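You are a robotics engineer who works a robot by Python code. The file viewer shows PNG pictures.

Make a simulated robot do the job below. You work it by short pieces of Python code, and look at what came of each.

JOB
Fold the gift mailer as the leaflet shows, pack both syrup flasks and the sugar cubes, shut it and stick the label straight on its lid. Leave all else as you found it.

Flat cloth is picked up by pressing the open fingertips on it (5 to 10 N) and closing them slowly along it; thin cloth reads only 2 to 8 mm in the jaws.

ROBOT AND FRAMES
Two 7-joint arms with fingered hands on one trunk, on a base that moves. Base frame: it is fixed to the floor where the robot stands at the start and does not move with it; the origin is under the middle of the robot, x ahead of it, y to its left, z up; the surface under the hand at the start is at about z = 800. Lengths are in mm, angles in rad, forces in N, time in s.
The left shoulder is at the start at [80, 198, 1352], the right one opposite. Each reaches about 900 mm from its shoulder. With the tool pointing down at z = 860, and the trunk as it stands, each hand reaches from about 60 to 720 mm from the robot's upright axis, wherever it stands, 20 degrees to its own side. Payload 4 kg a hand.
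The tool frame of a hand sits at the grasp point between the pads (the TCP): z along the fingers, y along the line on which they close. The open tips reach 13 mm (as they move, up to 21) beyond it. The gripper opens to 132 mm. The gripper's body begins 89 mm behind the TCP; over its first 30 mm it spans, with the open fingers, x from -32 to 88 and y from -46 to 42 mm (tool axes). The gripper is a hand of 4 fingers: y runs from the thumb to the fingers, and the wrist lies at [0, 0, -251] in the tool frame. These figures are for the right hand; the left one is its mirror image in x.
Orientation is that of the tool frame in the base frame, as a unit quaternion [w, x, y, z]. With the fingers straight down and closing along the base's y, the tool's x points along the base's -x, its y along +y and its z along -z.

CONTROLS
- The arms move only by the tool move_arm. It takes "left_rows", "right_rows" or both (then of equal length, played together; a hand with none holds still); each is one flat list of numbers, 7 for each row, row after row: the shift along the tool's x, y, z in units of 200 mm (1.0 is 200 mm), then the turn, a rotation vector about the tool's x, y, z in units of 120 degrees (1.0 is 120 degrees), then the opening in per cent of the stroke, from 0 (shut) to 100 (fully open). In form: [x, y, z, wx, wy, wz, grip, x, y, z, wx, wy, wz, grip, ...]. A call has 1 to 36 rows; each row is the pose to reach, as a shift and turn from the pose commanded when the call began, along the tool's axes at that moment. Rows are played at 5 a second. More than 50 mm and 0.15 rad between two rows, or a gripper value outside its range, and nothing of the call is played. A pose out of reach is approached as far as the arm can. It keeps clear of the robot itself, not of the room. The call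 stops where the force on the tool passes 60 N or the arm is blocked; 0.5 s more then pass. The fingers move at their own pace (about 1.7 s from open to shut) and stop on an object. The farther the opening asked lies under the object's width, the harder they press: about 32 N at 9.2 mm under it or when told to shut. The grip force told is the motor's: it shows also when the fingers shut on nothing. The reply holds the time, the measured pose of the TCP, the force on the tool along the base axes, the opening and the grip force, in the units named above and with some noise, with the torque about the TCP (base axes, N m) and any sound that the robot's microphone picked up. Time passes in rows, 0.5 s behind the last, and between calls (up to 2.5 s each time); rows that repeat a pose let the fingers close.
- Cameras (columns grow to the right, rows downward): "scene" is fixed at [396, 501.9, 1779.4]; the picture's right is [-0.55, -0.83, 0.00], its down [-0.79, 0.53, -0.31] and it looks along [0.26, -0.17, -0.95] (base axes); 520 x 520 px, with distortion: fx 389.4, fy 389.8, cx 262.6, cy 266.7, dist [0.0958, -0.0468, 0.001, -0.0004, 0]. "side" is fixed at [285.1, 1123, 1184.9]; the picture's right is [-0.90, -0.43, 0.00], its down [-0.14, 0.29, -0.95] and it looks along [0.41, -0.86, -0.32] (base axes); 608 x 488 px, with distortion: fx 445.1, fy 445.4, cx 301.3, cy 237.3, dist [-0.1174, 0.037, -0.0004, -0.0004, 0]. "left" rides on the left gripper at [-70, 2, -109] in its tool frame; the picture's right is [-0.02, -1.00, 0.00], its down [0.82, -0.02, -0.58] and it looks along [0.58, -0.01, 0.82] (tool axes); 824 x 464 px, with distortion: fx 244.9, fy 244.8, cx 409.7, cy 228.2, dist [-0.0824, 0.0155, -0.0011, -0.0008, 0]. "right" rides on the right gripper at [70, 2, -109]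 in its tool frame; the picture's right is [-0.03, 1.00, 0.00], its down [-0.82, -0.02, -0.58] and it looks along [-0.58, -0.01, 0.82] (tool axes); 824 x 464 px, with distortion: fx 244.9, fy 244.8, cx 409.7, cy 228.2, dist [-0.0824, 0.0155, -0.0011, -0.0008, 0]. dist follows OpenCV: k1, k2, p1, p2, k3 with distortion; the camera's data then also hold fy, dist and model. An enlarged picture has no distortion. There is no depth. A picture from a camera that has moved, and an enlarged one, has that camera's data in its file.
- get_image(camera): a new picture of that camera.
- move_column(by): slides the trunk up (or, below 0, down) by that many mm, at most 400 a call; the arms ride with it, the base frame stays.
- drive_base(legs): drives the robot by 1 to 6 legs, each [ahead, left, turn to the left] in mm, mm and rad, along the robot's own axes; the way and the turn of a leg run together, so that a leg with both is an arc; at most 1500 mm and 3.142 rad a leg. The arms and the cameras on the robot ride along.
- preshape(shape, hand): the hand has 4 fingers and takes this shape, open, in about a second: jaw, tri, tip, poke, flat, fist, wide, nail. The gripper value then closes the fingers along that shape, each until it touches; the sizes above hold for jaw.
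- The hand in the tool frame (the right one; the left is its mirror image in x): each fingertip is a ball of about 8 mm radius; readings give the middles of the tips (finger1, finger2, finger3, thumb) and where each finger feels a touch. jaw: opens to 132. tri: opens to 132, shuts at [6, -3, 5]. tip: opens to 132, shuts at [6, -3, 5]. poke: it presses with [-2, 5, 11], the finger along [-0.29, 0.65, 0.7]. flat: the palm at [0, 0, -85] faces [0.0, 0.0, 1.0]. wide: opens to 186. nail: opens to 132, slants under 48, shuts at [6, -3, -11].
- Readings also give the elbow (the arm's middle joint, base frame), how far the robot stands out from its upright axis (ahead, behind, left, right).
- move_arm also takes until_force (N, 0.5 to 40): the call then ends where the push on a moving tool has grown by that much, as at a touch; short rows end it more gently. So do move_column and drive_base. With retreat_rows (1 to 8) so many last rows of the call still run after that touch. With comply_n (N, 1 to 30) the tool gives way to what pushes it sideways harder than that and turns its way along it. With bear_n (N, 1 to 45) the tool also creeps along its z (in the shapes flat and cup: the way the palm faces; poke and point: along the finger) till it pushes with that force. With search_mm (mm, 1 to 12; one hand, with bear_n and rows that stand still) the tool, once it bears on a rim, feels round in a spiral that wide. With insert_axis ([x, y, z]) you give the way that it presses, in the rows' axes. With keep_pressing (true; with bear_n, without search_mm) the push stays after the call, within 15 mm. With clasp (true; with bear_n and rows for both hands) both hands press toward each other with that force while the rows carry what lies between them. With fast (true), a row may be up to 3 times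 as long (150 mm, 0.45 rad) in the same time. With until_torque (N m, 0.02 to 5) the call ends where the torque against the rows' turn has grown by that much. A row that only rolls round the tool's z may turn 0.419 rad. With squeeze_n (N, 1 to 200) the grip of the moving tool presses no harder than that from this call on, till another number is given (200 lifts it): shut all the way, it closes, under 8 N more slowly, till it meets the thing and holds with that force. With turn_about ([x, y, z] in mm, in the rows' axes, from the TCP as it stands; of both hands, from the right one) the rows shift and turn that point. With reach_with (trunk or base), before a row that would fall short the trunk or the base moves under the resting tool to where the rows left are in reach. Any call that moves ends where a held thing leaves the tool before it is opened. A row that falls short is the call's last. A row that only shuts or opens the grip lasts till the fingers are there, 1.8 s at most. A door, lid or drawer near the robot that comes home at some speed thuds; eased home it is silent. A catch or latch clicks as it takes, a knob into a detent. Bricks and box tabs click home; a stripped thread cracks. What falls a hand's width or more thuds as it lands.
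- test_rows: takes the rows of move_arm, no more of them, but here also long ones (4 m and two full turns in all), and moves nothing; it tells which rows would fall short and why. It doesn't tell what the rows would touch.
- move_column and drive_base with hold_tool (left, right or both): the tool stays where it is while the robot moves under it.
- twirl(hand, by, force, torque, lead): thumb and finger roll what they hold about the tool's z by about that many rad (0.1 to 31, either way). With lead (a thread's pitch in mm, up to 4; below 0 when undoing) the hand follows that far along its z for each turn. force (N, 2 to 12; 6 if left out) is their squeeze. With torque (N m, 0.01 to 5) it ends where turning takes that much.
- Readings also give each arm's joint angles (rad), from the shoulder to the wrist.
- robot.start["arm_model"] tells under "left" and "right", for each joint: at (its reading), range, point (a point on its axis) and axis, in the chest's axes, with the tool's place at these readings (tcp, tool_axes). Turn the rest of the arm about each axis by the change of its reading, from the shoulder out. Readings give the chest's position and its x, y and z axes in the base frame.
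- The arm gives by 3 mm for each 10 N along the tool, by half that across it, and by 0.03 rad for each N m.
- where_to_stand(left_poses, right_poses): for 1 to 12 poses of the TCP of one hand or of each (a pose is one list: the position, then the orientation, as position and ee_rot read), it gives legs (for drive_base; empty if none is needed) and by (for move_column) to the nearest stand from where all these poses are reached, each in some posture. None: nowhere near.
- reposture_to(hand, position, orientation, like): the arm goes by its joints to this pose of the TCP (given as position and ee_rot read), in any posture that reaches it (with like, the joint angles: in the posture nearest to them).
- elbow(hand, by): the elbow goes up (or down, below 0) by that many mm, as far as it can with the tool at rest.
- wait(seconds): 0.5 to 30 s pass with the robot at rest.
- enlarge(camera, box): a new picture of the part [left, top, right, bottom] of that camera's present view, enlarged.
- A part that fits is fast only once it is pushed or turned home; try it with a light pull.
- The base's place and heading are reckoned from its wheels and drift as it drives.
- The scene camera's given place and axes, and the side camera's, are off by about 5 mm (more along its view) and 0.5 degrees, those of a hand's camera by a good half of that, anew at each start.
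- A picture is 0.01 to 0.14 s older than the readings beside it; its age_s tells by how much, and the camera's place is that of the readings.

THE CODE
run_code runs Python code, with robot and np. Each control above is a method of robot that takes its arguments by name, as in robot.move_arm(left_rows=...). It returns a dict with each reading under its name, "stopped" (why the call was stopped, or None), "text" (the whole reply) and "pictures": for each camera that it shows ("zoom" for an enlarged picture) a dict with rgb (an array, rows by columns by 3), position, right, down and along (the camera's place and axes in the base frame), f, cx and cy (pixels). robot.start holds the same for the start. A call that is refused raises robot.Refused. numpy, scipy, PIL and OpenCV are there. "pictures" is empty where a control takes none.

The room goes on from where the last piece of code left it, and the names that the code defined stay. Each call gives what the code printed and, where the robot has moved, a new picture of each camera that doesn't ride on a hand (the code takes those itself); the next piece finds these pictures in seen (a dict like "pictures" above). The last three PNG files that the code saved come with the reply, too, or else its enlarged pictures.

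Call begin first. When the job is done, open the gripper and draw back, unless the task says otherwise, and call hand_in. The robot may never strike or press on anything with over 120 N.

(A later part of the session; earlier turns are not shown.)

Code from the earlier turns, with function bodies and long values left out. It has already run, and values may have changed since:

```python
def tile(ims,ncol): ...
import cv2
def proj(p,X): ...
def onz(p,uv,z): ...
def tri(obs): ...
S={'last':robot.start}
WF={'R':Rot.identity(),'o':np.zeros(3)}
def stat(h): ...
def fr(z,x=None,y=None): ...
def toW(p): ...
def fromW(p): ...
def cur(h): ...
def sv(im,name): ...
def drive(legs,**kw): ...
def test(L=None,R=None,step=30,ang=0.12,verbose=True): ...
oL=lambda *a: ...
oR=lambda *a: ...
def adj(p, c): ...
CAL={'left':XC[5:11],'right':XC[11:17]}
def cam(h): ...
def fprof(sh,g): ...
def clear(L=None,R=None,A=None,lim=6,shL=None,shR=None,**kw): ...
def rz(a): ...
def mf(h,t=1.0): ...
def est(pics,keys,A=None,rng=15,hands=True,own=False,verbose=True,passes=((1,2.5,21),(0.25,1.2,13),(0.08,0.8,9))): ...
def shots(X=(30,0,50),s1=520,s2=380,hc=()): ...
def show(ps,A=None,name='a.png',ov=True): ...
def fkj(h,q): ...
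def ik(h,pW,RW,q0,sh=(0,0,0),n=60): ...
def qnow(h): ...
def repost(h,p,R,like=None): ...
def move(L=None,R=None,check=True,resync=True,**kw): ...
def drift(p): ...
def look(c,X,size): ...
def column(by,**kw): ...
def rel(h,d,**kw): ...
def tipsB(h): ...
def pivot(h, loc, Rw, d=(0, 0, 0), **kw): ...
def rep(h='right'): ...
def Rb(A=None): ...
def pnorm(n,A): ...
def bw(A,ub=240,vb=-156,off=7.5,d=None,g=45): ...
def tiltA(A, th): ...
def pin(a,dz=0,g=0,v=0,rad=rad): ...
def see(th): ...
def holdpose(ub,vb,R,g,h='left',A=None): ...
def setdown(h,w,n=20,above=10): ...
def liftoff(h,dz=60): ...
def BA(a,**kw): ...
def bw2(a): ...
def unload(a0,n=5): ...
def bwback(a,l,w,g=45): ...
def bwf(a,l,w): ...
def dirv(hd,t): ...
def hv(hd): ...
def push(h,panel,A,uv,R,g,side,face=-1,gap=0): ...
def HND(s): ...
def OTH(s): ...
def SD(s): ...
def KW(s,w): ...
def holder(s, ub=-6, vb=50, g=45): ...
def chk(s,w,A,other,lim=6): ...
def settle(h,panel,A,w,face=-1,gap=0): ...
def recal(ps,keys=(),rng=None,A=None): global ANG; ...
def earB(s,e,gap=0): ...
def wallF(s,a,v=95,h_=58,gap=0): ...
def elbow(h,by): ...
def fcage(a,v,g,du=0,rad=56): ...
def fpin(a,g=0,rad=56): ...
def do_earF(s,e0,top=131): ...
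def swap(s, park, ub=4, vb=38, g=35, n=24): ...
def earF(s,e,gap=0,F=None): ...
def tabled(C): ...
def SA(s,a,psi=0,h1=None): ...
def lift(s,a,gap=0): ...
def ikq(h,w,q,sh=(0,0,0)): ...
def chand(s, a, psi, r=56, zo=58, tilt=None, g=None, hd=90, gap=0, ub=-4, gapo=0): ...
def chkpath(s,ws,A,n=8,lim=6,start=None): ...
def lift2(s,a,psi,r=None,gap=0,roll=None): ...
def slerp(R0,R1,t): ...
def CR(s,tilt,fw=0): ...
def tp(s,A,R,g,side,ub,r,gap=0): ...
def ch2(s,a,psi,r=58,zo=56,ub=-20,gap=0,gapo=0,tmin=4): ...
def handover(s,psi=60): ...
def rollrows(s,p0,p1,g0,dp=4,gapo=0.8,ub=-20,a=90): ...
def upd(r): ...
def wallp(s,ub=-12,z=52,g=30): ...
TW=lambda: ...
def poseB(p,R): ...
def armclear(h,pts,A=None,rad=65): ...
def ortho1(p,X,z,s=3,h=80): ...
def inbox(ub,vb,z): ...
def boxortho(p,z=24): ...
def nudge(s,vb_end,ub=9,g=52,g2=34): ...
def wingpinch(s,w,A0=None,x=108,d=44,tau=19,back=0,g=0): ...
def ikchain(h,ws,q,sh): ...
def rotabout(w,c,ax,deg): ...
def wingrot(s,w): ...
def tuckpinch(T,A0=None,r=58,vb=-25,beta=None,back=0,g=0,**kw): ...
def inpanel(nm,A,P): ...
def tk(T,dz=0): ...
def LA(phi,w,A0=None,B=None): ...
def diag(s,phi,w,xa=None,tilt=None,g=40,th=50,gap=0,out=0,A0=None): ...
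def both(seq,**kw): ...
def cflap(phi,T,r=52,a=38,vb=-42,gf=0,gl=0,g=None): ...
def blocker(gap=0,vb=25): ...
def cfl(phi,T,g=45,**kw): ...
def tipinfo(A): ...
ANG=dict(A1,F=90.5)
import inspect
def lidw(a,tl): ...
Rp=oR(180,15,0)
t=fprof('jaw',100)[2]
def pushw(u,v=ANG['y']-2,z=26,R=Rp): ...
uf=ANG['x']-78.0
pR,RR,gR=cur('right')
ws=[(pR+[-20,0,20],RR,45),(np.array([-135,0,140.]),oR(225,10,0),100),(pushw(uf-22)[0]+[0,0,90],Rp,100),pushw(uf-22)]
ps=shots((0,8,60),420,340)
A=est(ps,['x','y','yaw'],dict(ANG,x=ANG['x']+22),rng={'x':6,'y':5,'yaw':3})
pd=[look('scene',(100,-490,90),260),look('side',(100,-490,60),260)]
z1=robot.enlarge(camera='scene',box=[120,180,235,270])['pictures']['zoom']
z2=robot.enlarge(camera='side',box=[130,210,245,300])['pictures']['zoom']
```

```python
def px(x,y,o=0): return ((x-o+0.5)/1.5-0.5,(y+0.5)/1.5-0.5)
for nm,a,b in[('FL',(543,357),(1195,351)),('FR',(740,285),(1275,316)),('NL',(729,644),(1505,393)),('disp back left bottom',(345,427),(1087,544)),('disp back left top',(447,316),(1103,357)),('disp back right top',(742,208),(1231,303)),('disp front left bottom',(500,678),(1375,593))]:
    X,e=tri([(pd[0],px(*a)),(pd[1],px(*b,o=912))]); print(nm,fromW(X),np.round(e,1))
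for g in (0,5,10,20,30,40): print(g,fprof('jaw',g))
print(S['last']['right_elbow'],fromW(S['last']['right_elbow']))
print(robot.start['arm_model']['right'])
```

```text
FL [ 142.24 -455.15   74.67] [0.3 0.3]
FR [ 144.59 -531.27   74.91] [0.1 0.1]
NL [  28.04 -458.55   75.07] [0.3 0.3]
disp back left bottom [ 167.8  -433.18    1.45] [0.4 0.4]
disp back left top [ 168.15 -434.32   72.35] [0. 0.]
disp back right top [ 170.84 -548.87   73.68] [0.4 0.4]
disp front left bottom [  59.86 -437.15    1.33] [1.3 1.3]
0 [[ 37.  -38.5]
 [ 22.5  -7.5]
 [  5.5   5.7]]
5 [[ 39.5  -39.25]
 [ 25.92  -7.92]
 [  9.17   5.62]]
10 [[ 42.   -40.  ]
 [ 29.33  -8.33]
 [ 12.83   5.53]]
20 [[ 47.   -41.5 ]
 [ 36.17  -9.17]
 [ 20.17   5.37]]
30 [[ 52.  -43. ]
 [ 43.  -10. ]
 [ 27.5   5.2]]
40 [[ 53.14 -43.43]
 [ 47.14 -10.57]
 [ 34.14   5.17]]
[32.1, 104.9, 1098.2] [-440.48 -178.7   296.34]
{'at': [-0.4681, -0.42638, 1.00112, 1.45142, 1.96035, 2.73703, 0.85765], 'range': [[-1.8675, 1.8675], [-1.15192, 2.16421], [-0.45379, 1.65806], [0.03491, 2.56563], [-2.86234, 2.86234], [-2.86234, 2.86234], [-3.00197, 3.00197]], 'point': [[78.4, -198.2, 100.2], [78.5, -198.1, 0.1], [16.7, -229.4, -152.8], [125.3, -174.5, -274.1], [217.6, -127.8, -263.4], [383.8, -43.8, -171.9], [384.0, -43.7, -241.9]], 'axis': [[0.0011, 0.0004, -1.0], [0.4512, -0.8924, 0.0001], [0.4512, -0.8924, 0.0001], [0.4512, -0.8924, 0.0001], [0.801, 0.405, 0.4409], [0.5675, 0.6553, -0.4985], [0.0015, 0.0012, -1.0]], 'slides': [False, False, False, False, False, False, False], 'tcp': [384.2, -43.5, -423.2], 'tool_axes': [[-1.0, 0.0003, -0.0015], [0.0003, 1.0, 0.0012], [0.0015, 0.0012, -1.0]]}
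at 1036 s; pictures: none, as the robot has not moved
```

```python
zt=WF['o'][2]
for a in[(492,0),(648,236)]: print('table right edge',fromW(onz(pd[0],px(*a),zt)))
sc=drift(adj(seen['scene'],CAL['scene']))
for a in[(452,291),(490,345),(512,378)]: print('skirting foot',fromW(onz(sc,a,0)))
z=look('scene',(-150,-600,-800),700); sv(cv2.resize(z['rgb'],None,fx=1.5,fy=1.5),'a.png'); zs=z
def hz(t,camleft=True,yaw=0):
    # right hand pointing +u, pitched down by t
    R=fr([np.cos(np.radians(t)),0,-np.sin(np.radians(t))],x=[0,1 if camleft else -1,0]); return rz(yaw)*R
for camleft in(True,False):
  for sh in[(0,0,0),(0,0,-100),(-100,0,-100),(-100,-100,-100),(-150,-100,-150),(-100,-150,-150)]:
    out=[]
    for w in[(np.array([33,-496,75.]),hz(0,camleft)),(np.array([-50,-11,118.]),hz(18,camleft))]:
        best=None
        for q0 in[qnow('right'),[-0.3,-0.3,1,1.2,0,1,0],[0.3,0,1,1.2,1.5,1.5,0],[0.3,0,1,1.2,-1.5,-1.5,0],[0.3,0,1,1.2,1.5,-1.5,0]]:
            q,e,pts=ik('right',w[0],w[1],q0,sh=np.array(sh,float))
            if e<2e-3: out.append('%s el%s'%(np.round(q,2),pts[3].round())); break
        else: out.append('fail')
    print(camleft,sh,out)
```

```text
table right edge [ 311.77 -574.55    0.  ]
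table right edge [ 201.22 -577.48   -0.  ]
skirting foot [ -47.47 -694.73 -801.86]
skirting foot [-318.54 -729.95 -801.86]
skirting foot [-469.46 -744.7  -801.86]
True (0, 0, 0) ['[ 0.95  0.13  0.36  0.58  2.24 -1.21 -1.84] el[-366. -294.  253.]', '[-0.84 -0.65  0.64  1.53 -0.94 -1.01  1.64] el[-490. -237.  249.]']
True (0, 0, -100) ['[ 0.95 -0.19  0.75  0.83  2.   -1.11 -1.48] el[-392. -258.  163.]', '[-0.84 -0.83  0.93  1.66 -0.73 -1.14  1.4 ] el[-493. -240.  174.]']
True (-100, 0, -100) ['[ 0.77  0.16  0.53  0.67  2.04 -0.92 -1.65] el[-428. -297.  177.]', '[-0.59 -0.57  0.95  1.41 -0.61 -0.92  1.13] el[-541. -184.  166.]']
True (-100, -100, -100) ['[ 0.58 -0.1   0.56  0.98  1.94 -0.68 -1.63] el[-469. -335.  149.]', '[-0.82 -0.32  0.9   1.19 -0.71 -1.12  1.37] el[-497. -235.  171.]']
True (-150, -100, -150) ['[ 0.52 -0.    0.63  0.93  1.76 -0.59 -1.46] el[-484. -348.  118.]', '[-0.73 -0.21  0.98  1.09 -0.6  -1.11  1.21] el[-514. -213.  141.]']
True (-100, -150, -150) ['[ 0.46 -0.28  0.72  1.16  1.65 -0.53 -1.37] el[-493. -361.  103.]', '[-0.9  -0.2   0.99  1.07 -0.66 -1.27  1.38] el[-476. -249.  143.]']
False (0, 0, 0) ['[ 0.95  0.12  0.66  0.13 -1.51  1.28 -2.69] el[-348. -319.  290.]', '[-0.84 -0.82  0.96  1.29 -1.02 -0.98 -1.4 ] el[-486. -233.  275.]']
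False (0, 0, -100) ['[ 0.95 -0.17  0.71  0.88 -1.76  1.11 -2.07] el[-392. -257.  159.]', '[-0.84 -0.98  1.16  1.5  -0.79 -1.09 -1.67] el[-493. -241.  198.]']
False (-100, 0, -100) ['[ 0.77  0.55 -0.38  1.28 -1.68  0.89 -1.98] el[-435. -290.  148.]', '[-0.59 -0.66  1.12  1.27 -0.67 -0.88 -1.96] el[-542. -184.  183.]']
False (-100, -100, -100) ['[ 0.58 -0.23  1.27  0.1  -1.21  0.81 -2.48] el[-439. -354.  234.]', '[-0.82 -0.4   1.08  1.04 -0.76 -1.09 -1.72] el[-498. -236.  188.]']
False (-150, -100, -150) ['[ 0.52 -0.11  1.28  0.09 -1.25  0.68 -2.33] el[-463. -359.  202.]', '[-0.73 -0.26  1.1   0.98 -0.64 -1.08 -1.9 ] el[-515. -214.  154.]']
False (-100, -150, -150) ['[ 0.46 -0.5   1.56  0.2  -1.18  0.63 -2.36] el[-469. -373.  202.]', '[-0.9  -0.26  1.13  0.95 -0.7  -1.24 -1.73] el[-477. -250.  157.]']
at 1036 s; pictures: a.png
```

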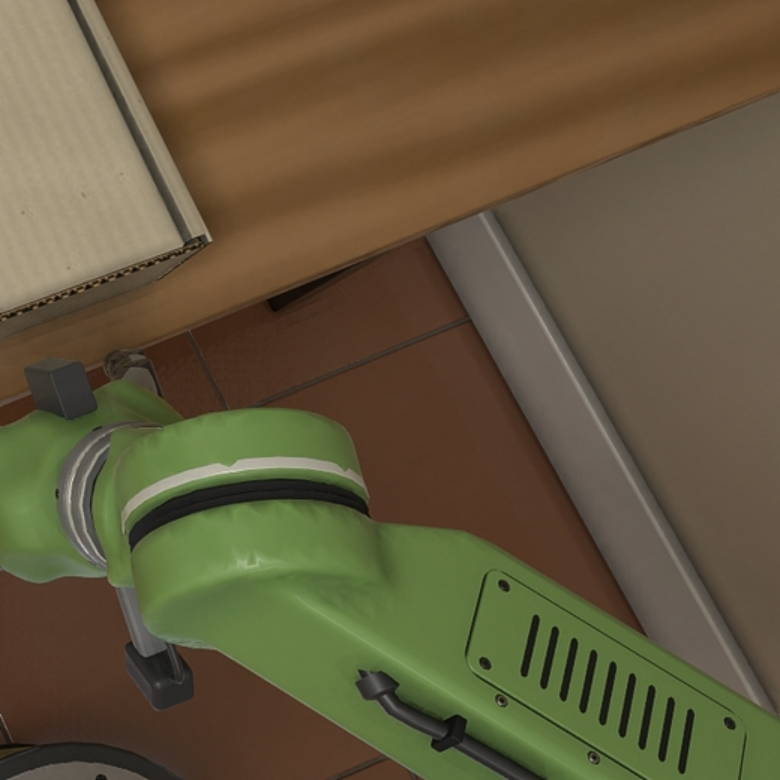

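```python
move(R=[(np.array([-135,0,130.]),oR(180,15,0),100),(np.array([-90,-120,230.]),oR(135,25,0),40),(np.array([-40,-230,260.]),oR(90,40,0),40)],L=[(np.array([60,250,260.]),oL(-50,15,0),40)],step=25)
drive([[-80,0,0]]); column(-110)
stat('left');stat('right')
print(fromW(S['last']['right_elbow']),fromW(S['last']['left_elbow']))
print(hz(50).as_matrix(),oR(90,40,0).as_matrix())
```

```text
>> stopped in row 18 (right hand): the arm was blocked (arm near the robot's body); the commanded pose is now the measured one | ["stopped in row 18 (right hand): the arm was blocked (arm near the robot's body); the commanded pose is now the measured one"]
L p [ 58.73 249.81 261.34] err [0. 0. 0.] aerr 0.000 F [0.19 0.05 1.2 ] w 52.8 gf 0.1 q [ 0.09 -0.03  1.45  0.73  0.94 -2.41  1.53]
R p [ -54.78 -195.18  249.74] err [0. 0. 0.] aerr 0.000 F [-0.12 -0.34  0.2 ] w 52.4 gf 0.0 q [ 0.07 -0.94  1.47  1.7   0.71 -1.96  0.34]
Traceback (most recent call last):
  File "code159", line 1, in <module>
    move(R=[(np.array([-135,0,130.]),oR(180,15,0),100),(np.array([-90,-120,230.]),oR(135,25,0),40),(np.array([-40,-230,260.]),oR(90,40,0),40)],L=[(np.array([60,250,260.]),oL(-50,15,0),40)],step=25)
    ~~~~^^^^^^^^^^^^^^^^^^^^^^^^^^^^^^^^^^^^^^^^^^^^^^^^^^^^^^^^^^^^^^^^^^^^^^^^^^^^^^^^^^^^^^^^^^^^^^^^^^^^^^^^^^^^^^^^^^^^^^^^^^^^^^^^^^^^^^^^^^^^^^^^^^^^^^^^^^^^^^^^^^^^^^^^^^^^^^^^^^^^^^^^^^^^^
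  File "code26", line 9, in move
    return _move(L=L,R=R,**kw)
  File "code15", line 34, in _move
    if not soft: raise Short('move ended early')
                 ^^^^^^^^^^^^^^^^^^^^^^^^^^^^^^^
Short: move ended early
at 1040 s; pictures: scene, side
```

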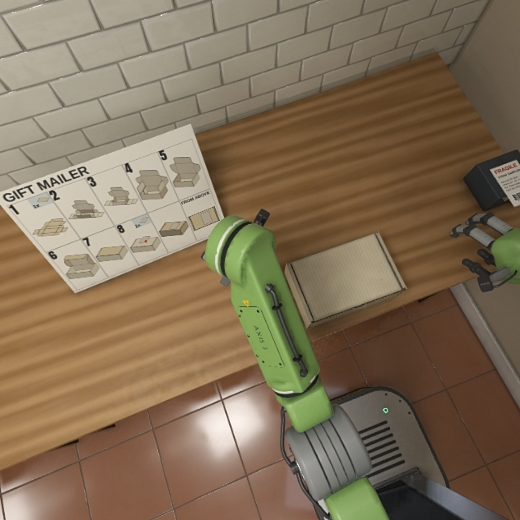

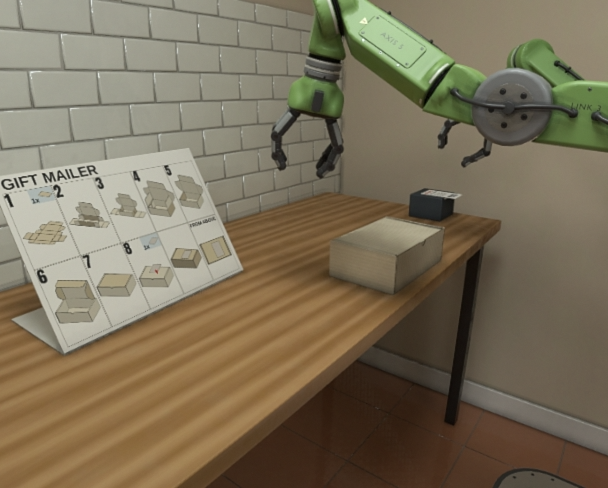

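```python
drive([[-100,0,0]])
move(R=[(np.array([-50,-240,250.]),oR(90,45,0),40)],step=25)
column(-100)
stat('left');stat('right')
print(fromW(S['last']['right_elbow']),fromW(S['last']['left_elbow']))
print(hz(45).as_matrix(),oR(90,45,0).as_matrix())
for ws in([(np.array([-30,-400,170.]),hz(25),30),(np.array([-10,-497,140.]),hz(10),30),(np.array([-10,-497,75.]),hz(0),20),(np.array([36,-497,75.]),hz(0),20)],):
    print(test(None,ws))
    q=qnow('right'); w0=cur('right')
    for w in ws:
        for t in(0.25,0.5,0.75,1):
            q,s=ikq('right',(w0[0]*(1-t)+w[0]*t,slerp(w0[1],w[1],t)),q); print(s)
        w0=w
```

```text
base [-625.15   12.95] 0.5136044758864085 None []
R p [ -44.77 -240.61  248.64] err [ 5.23 -0.61 -1.36] aerr 0.003 F [ 0.1   0.44 -0.5 ] w 52.4 gf 0.1 q [ 0.17 -0.59  1.35  1.4   0.62 -1.65  0.36]
chest z 428.2427328014735 None
L p [-39.02 249.1  160.74] err [0. 0. 0.] aerr 0.000 F [-0.27  0.24  0.6 ] w 52.8 gf 0.2 q [ 0.09 -0.04  1.45  0.74  0.94 -2.41  1.53]
R p [ -46.54 -238.89  148.84] err [0. 0. 0.] aerr 0.000 F [-0.22  0.46 -0.7 ] w 52.4 gf 0.1 q [ 0.17 -0.59  1.34  1.41  0.61 -1.65  0.36]
[-497.62 -195.04  191.04] [-386.31  225.29  269.14]
[[ 0.    0.71  0.71]
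 [ 1.    0.    0.  ]
 [ 0.    0.71 -0.71]] [[ 0.    0.71  0.71]
 [ 1.    0.    0.  ]
 [ 0.    0.71 -0.71]]
TEST 15 rows: ['every row is in reach']
True
[ 0.29 -0.58  1.28  1.43  0.68 -1.54  0.2 ] e0.000 wr[-234.69 -278.97  315.98]
[ 0.42 -0.54  1.22  1.44  0.77 -1.45  0.04] e0.000 wr[-243.99 -319.29  303.82]
[ 0.54 -0.49  1.17  1.41  0.89 -1.37 -0.12] e0.000 wr[-251.7  -359.63  290.55]
[ 0.65 -0.41  1.1   1.36  1.01 -1.3  -0.27] e0.000 wr[-257.74 -399.99  276.31]
[ 0.7  -0.35  1.03  1.31  1.1  -1.22 -0.41] e0.000 wr[-259.19 -424.26  253.68]
[ 0.75 -0.28  0.95  1.26  1.2  -1.16 -0.55] e0.000 wr[-259.65 -448.53  230.68]
[ 0.79 -0.2   0.86  1.2   1.32 -1.1  -0.7 ] e0.000 wr[-259.08 -472.79  207.35]
[ 0.83 -0.1   0.77  1.13  1.44 -1.07 -0.85] e0.000 wr[-257.48 -497.05  183.76]
[ 0.83 -0.08  0.7   1.11  1.53 -1.02 -0.98] e0.000 wr[-259.14 -497.07  156.67]
[ 0.84 -0.06  0.63  1.09  1.64 -0.99 -1.11] e0.000 wr[-260.34 -497.08  129.53]
[ 0.84 -0.02  0.55  1.06  1.76 -0.97 -1.25] e0.000 wr[-261.06 -497.09  102.33]
[ 0.84  0.03  0.46  1.02  1.88 -0.97 -1.39] e0.000 wr[-261.31 -497.11   75.12]
[ 0.82  0.06  0.45  0.99  1.89 -0.95 -1.41] e0.001 wr[-249.79 -496.92   75.26]
[ 0.8   0.1   0.43  0.97  1.89 -0.93 -1.43] e0.001 wr[-238.3  -496.91   75.28]
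[ 0.78  0.14  0.41  0.94  1.9  -0.91 -1.45] e0.001 wr[-226.81 -496.91   75.29]
[ 0.76  0.17  0.39  0.9   1.91 -0.89 -1.48] e0.001 wr[-215.33 -496.91   75.31]
at 1046 s; pictures: scene, side
```

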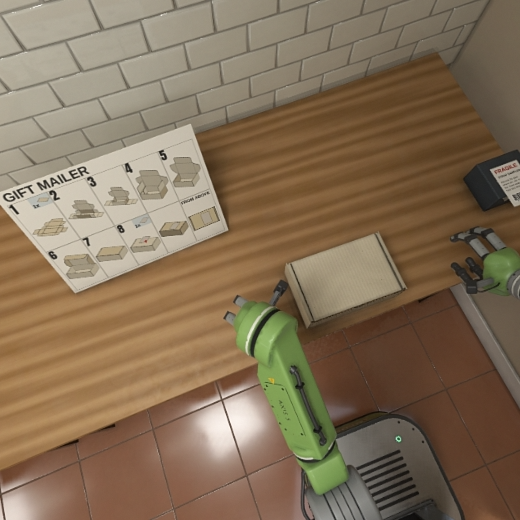

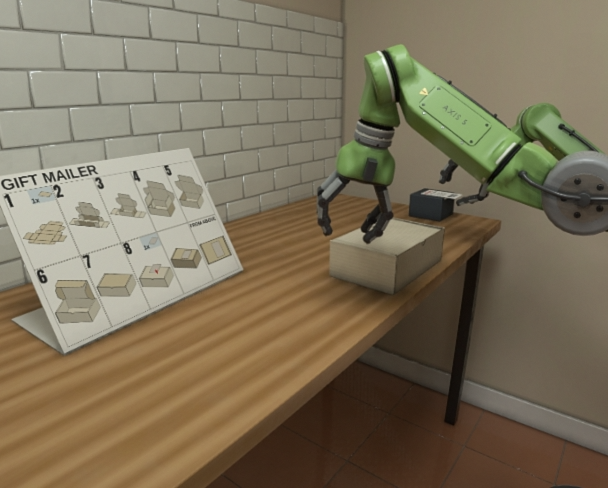

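```python
move(R=[(np.array([-30,-400,170.]),hz(30),20),(np.array([10,-497,150.]),hz(20),20)],step=25)
c1=cam('right')
move(R=[(np.array([-5,-497,115.]),hz(8),20)],step=15)
c2=cam('right')
pd=[look('scene',(60,-480,90),300),look('side',(30,-490,80),300)]
sv(np.vstack([cv2.resize(c['rgb'],None,fx=2,fy=2,interpolation=cv2.INTER_CUBIC) for c in(c1,c2)]),'a.png'); show(pd,None,'b.png',ov=False)
print(fromW(S['last']['right_elbow']))
```

```text
R p [  11.35 -498.19  150.14] err [ 1.35 -1.19  0.14] aerr 0.004 F [ 0.1   0.44 -0.5 ] w 26.0 gf 0.0 q [ 0.78 -0.05  0.9   1.04  1.21 -1.19 -0.57]
R p [  -6.45 -497.89  114.94] err [-1.45 -0.89 -0.06] aerr 0.005 F [-0.65  0.15 -0.5 ] w 25.9 gf 0.0 q [ 0.83 -0.08  0.7   1.09  1.53 -1.01 -0.99]
[-466.22 -270.37  147.94]
at 1050 s; pictures: scene, side, a.png, b.png
```

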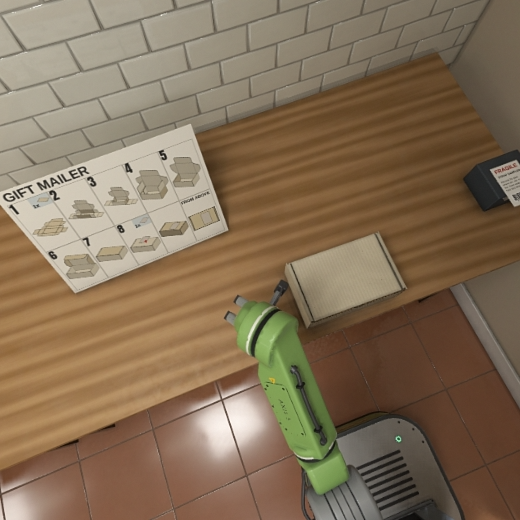

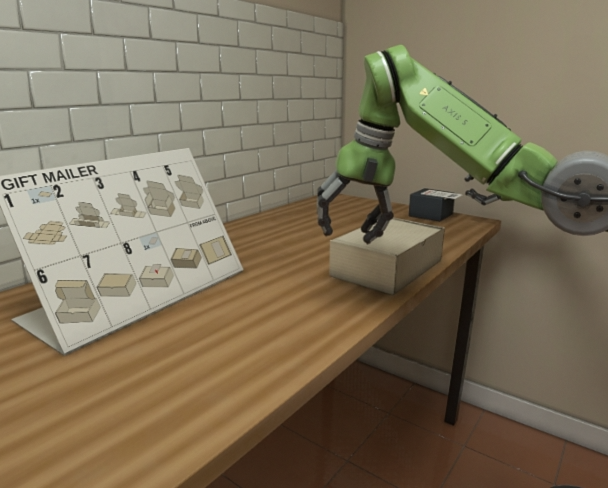

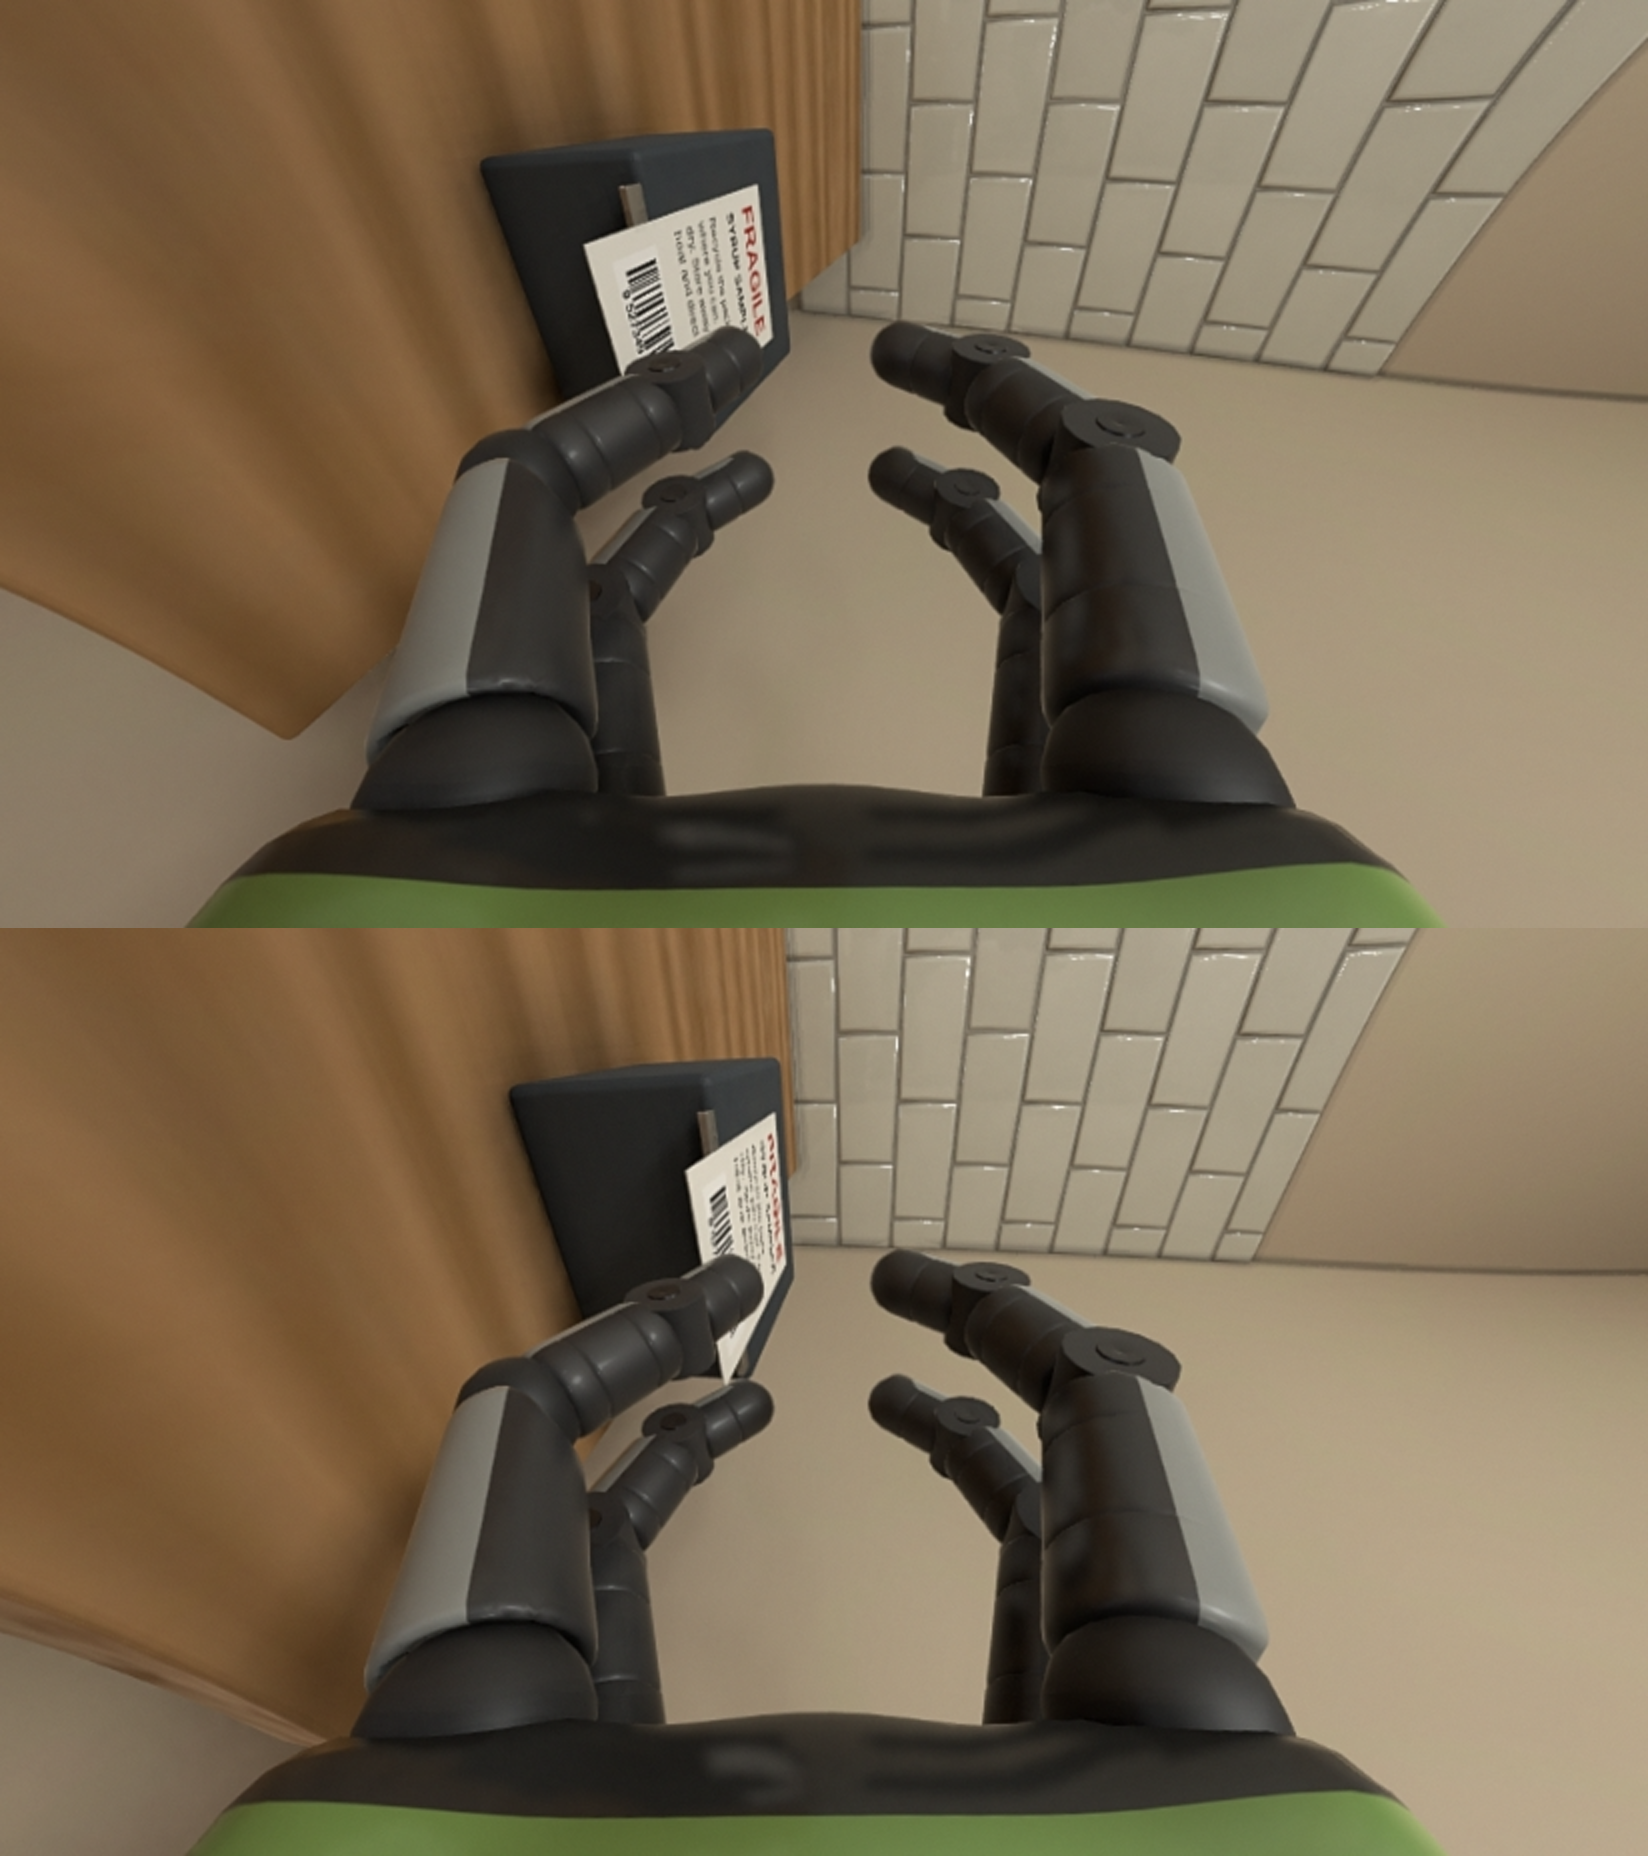

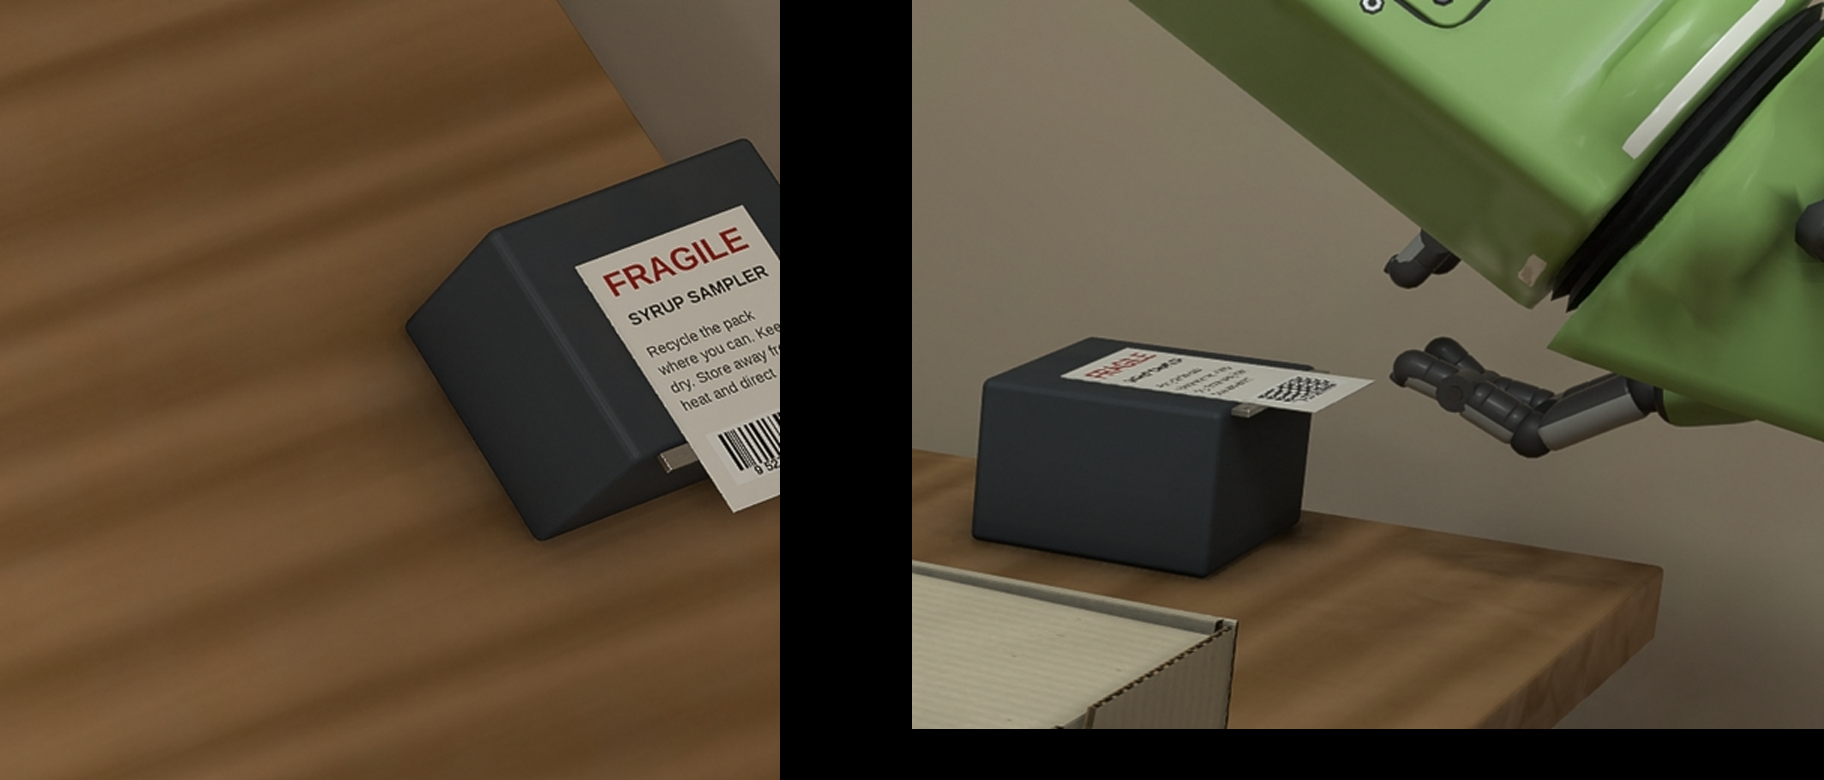

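```python
def p2(x,y,o=0): return ((x+0.5)/2-0.5,(y-o+0.5)/2-0.5)
for nm,a,b in[('NL',(583,244),(685,1170)),('FL',(757,184),(775,1112)),('bar',(620,186),(698,1111)),('disp foot',(481,163),(510,1092))]:
    X,e=tri([(c1,p2(*a)),(c2,p2(*b,o=928))]); print(nm,fromW(X),np.round(e,1), fromW(onz(c1,p2(*a),zt+75)))
print('NR',fromW(onz(c2,p2(724,1385,928),zt+75)))
for nm,a,b in[('NL',(734,513),(1314,412)),('FL',(575,266),(1061,377)),('FR',(742,205),(1128,348)),('bar',(668,472),(1247,412))]:
    X,e=tri([(pd[0],px(*a)),(pd[1],px(*b,o=912))]); print('fixed',nm,fromW(X),np.round(e,1))
print(S['last']['right_fingertips'])
```

```text
NL [  25.84 -458.96   72.65] [0.5 0.5] [  23.56 -457.89   75.  ]
FL [ 137.49 -455.93   74.22] [0.6 0.6] [ 135.97 -455.14   75.  ]
bar [  50.55 -446.54   69.58] [0.4 0.4] [  44.17 -445.46   75.  ]
disp foot [  59.62 -438.25   -1.04] [0.7 0.7] [  -0.13 -435.13   75.  ]
NR [  22.54 -530.98   75.  ]
fixed NL [  28.44 -458.03   75.06] [0.5 0.5]
fixed FL [ 142.53 -455.3    74.7 ] [0.3 0.3]
fixed FR [ 144.5  -530.76   75.16] [0.3 0.3]
fixed bar [  52.15 -444.13   74.08] [0.3 0.3]
[[17.4, 21.3, 5.0], [-18.7, 21.6, 5.9], [-18.3, -21.6, 5.3], [18.3, -20.4, 4.7]]
at 1050 s; pictures: none, as the robot has not moved
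```

```python
RG=hz(0,yaw=1.7)
move(R=[(np.array([-10,-498,95.]),hz(4,yaw=1.7),20),(np.array([-5,-498,74.]),RG,20)],step=12)
c3=cam('right'); z3=adj(robot.enlarge(camera='right',box=[310,60,510,280])['pictures']['zoom'],CAL['right'])
pd=[look('side',(30,-490,70),220)]
sv(tile([cv2.resize(z3['rgb'],None,fx=1.7,fy=1.7,interpolation=cv2.INTER_CUBIC),cv2.resize(pd[0]['rgb'],None,fx=1.5,fy=1.5,interpolation=cv2.INTER_CUBIC)],2),'a.png')
print(z3['rgb'].shape,fromW(z3['position']))
for z in(72,74,76): print(z,proj(z3,toW(np.array([27,-458.5,z])))*1.7,proj(z3,toW(np.array([140,-455.5,z])))*1.7)
```

```text
R p [  -5.33 -497.     74.74] err [-0.33  1.    0.74] aerr 0.004 F [ 0.36  0.19 -0.4 ] w 25.9 gf 0.0 q [ 0.84  0.07  0.45  0.98  1.91 -1.02 -1.4 ]
(460, 824, 3) [-112.66 -434.42   73.82]
72 [686.2  237.49] [688.49 146.78]
74 [699.03 237.06] [695.98 146.52]
76 [711.87 236.63] [703.47 146.26]
at 1051 s; pictures: scene, side
```

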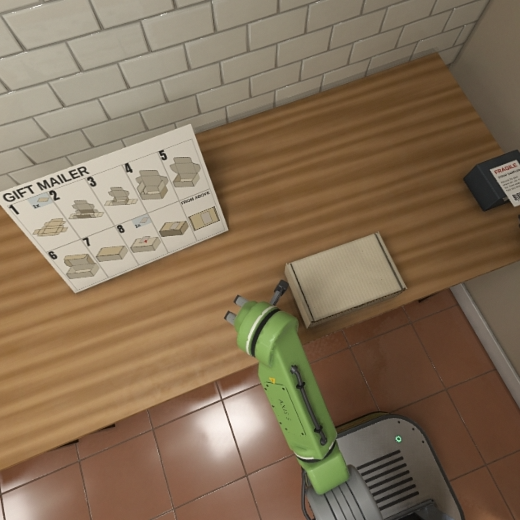

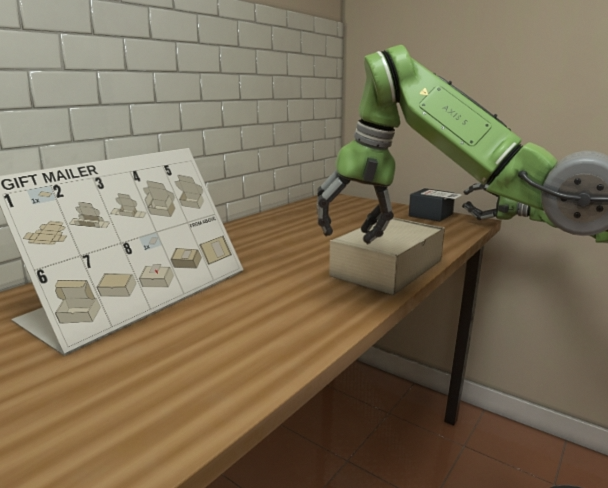

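```python
sv(tile([cv2.resize(z3['rgb'],None,fx=1.7,fy=1.7,interpolation=cv2.INTER_CUBIC),cv2.resize(pd[0]['rgb'],None,fx=1.5,fy=1.5,interpolation=cv2.INTER_CUBIC)],1),'c1.png')
```

```text
at 1051 s; pictures: c1.png
```

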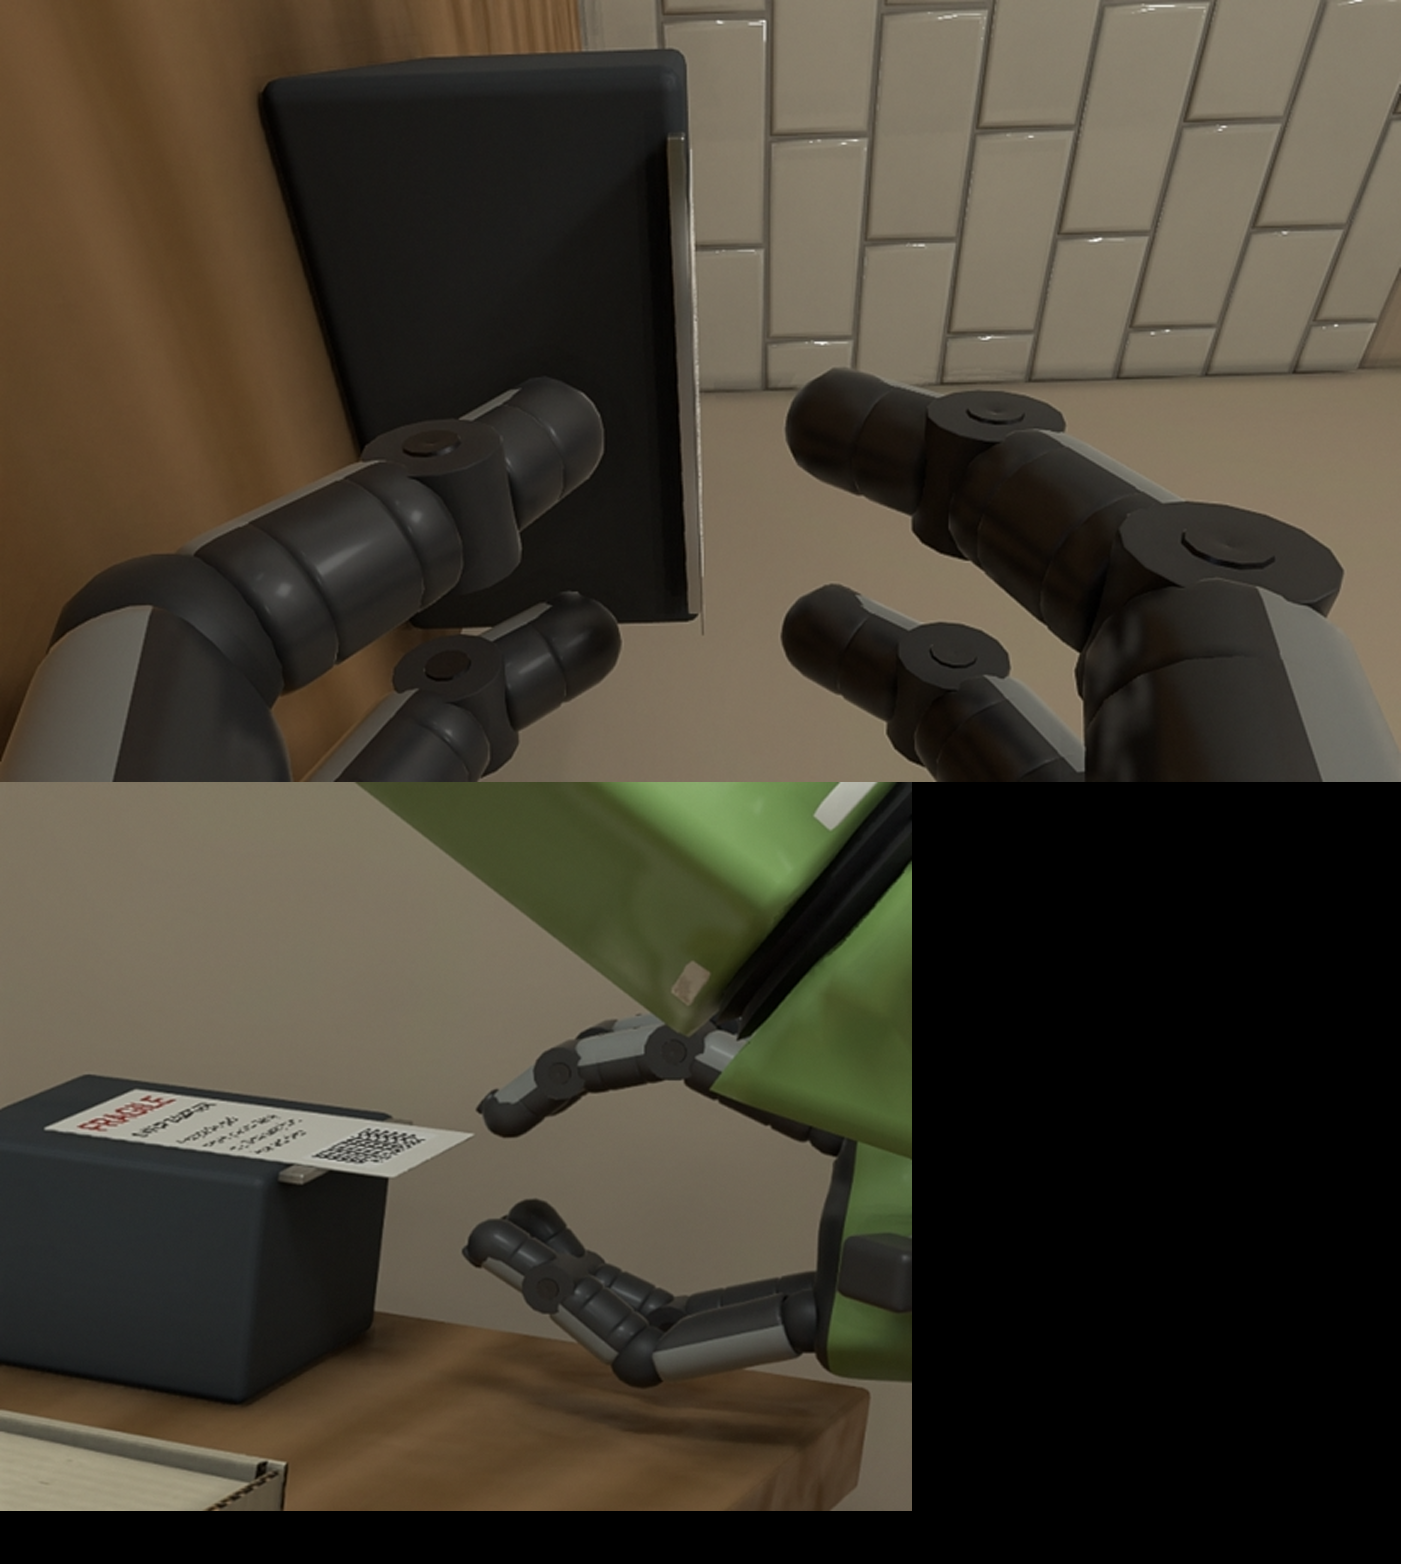

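```python
r=move(R=[(np.array([18,-497,74.3]),RG,10),(np.array([32,-496.5,74.3]),RG,10)],step=6,until_force=3,hold=1)
N=[0]
def svn(im):
    N[0]+=1; sv(im,'p%d.png'%N[0])
def up(p,f): return cv2.resize(p['rgb'],None,fx=f,fy=f,interpolation=cv2.INTER_CUBIC)
def rz_(box=[310,60,510,280],h='right'): return adj(robot.enlarge(camera=h,box=box)['pictures']['zoom'],CAL[h])
z3=rz_(); pd=[look('side',(40,-490,70),180),look('scene',(40,-470,75),200)]
svn(tile([up(z3,1.2),up(pd[0],1.5),up(pd[1],1.4)],2))
```

```text
R p [  32.5  -494.55   74.24] err [ 0.5   1.95 -0.06] aerr 0.006 F [-0.02 -0.73 -1.  ] w 13.1 gf 0.1 q [ 0.78  0.18  0.4   0.9   1.92 -0.94 -1.46]
at 1054 s; pictures: scene, side, p1.png
```

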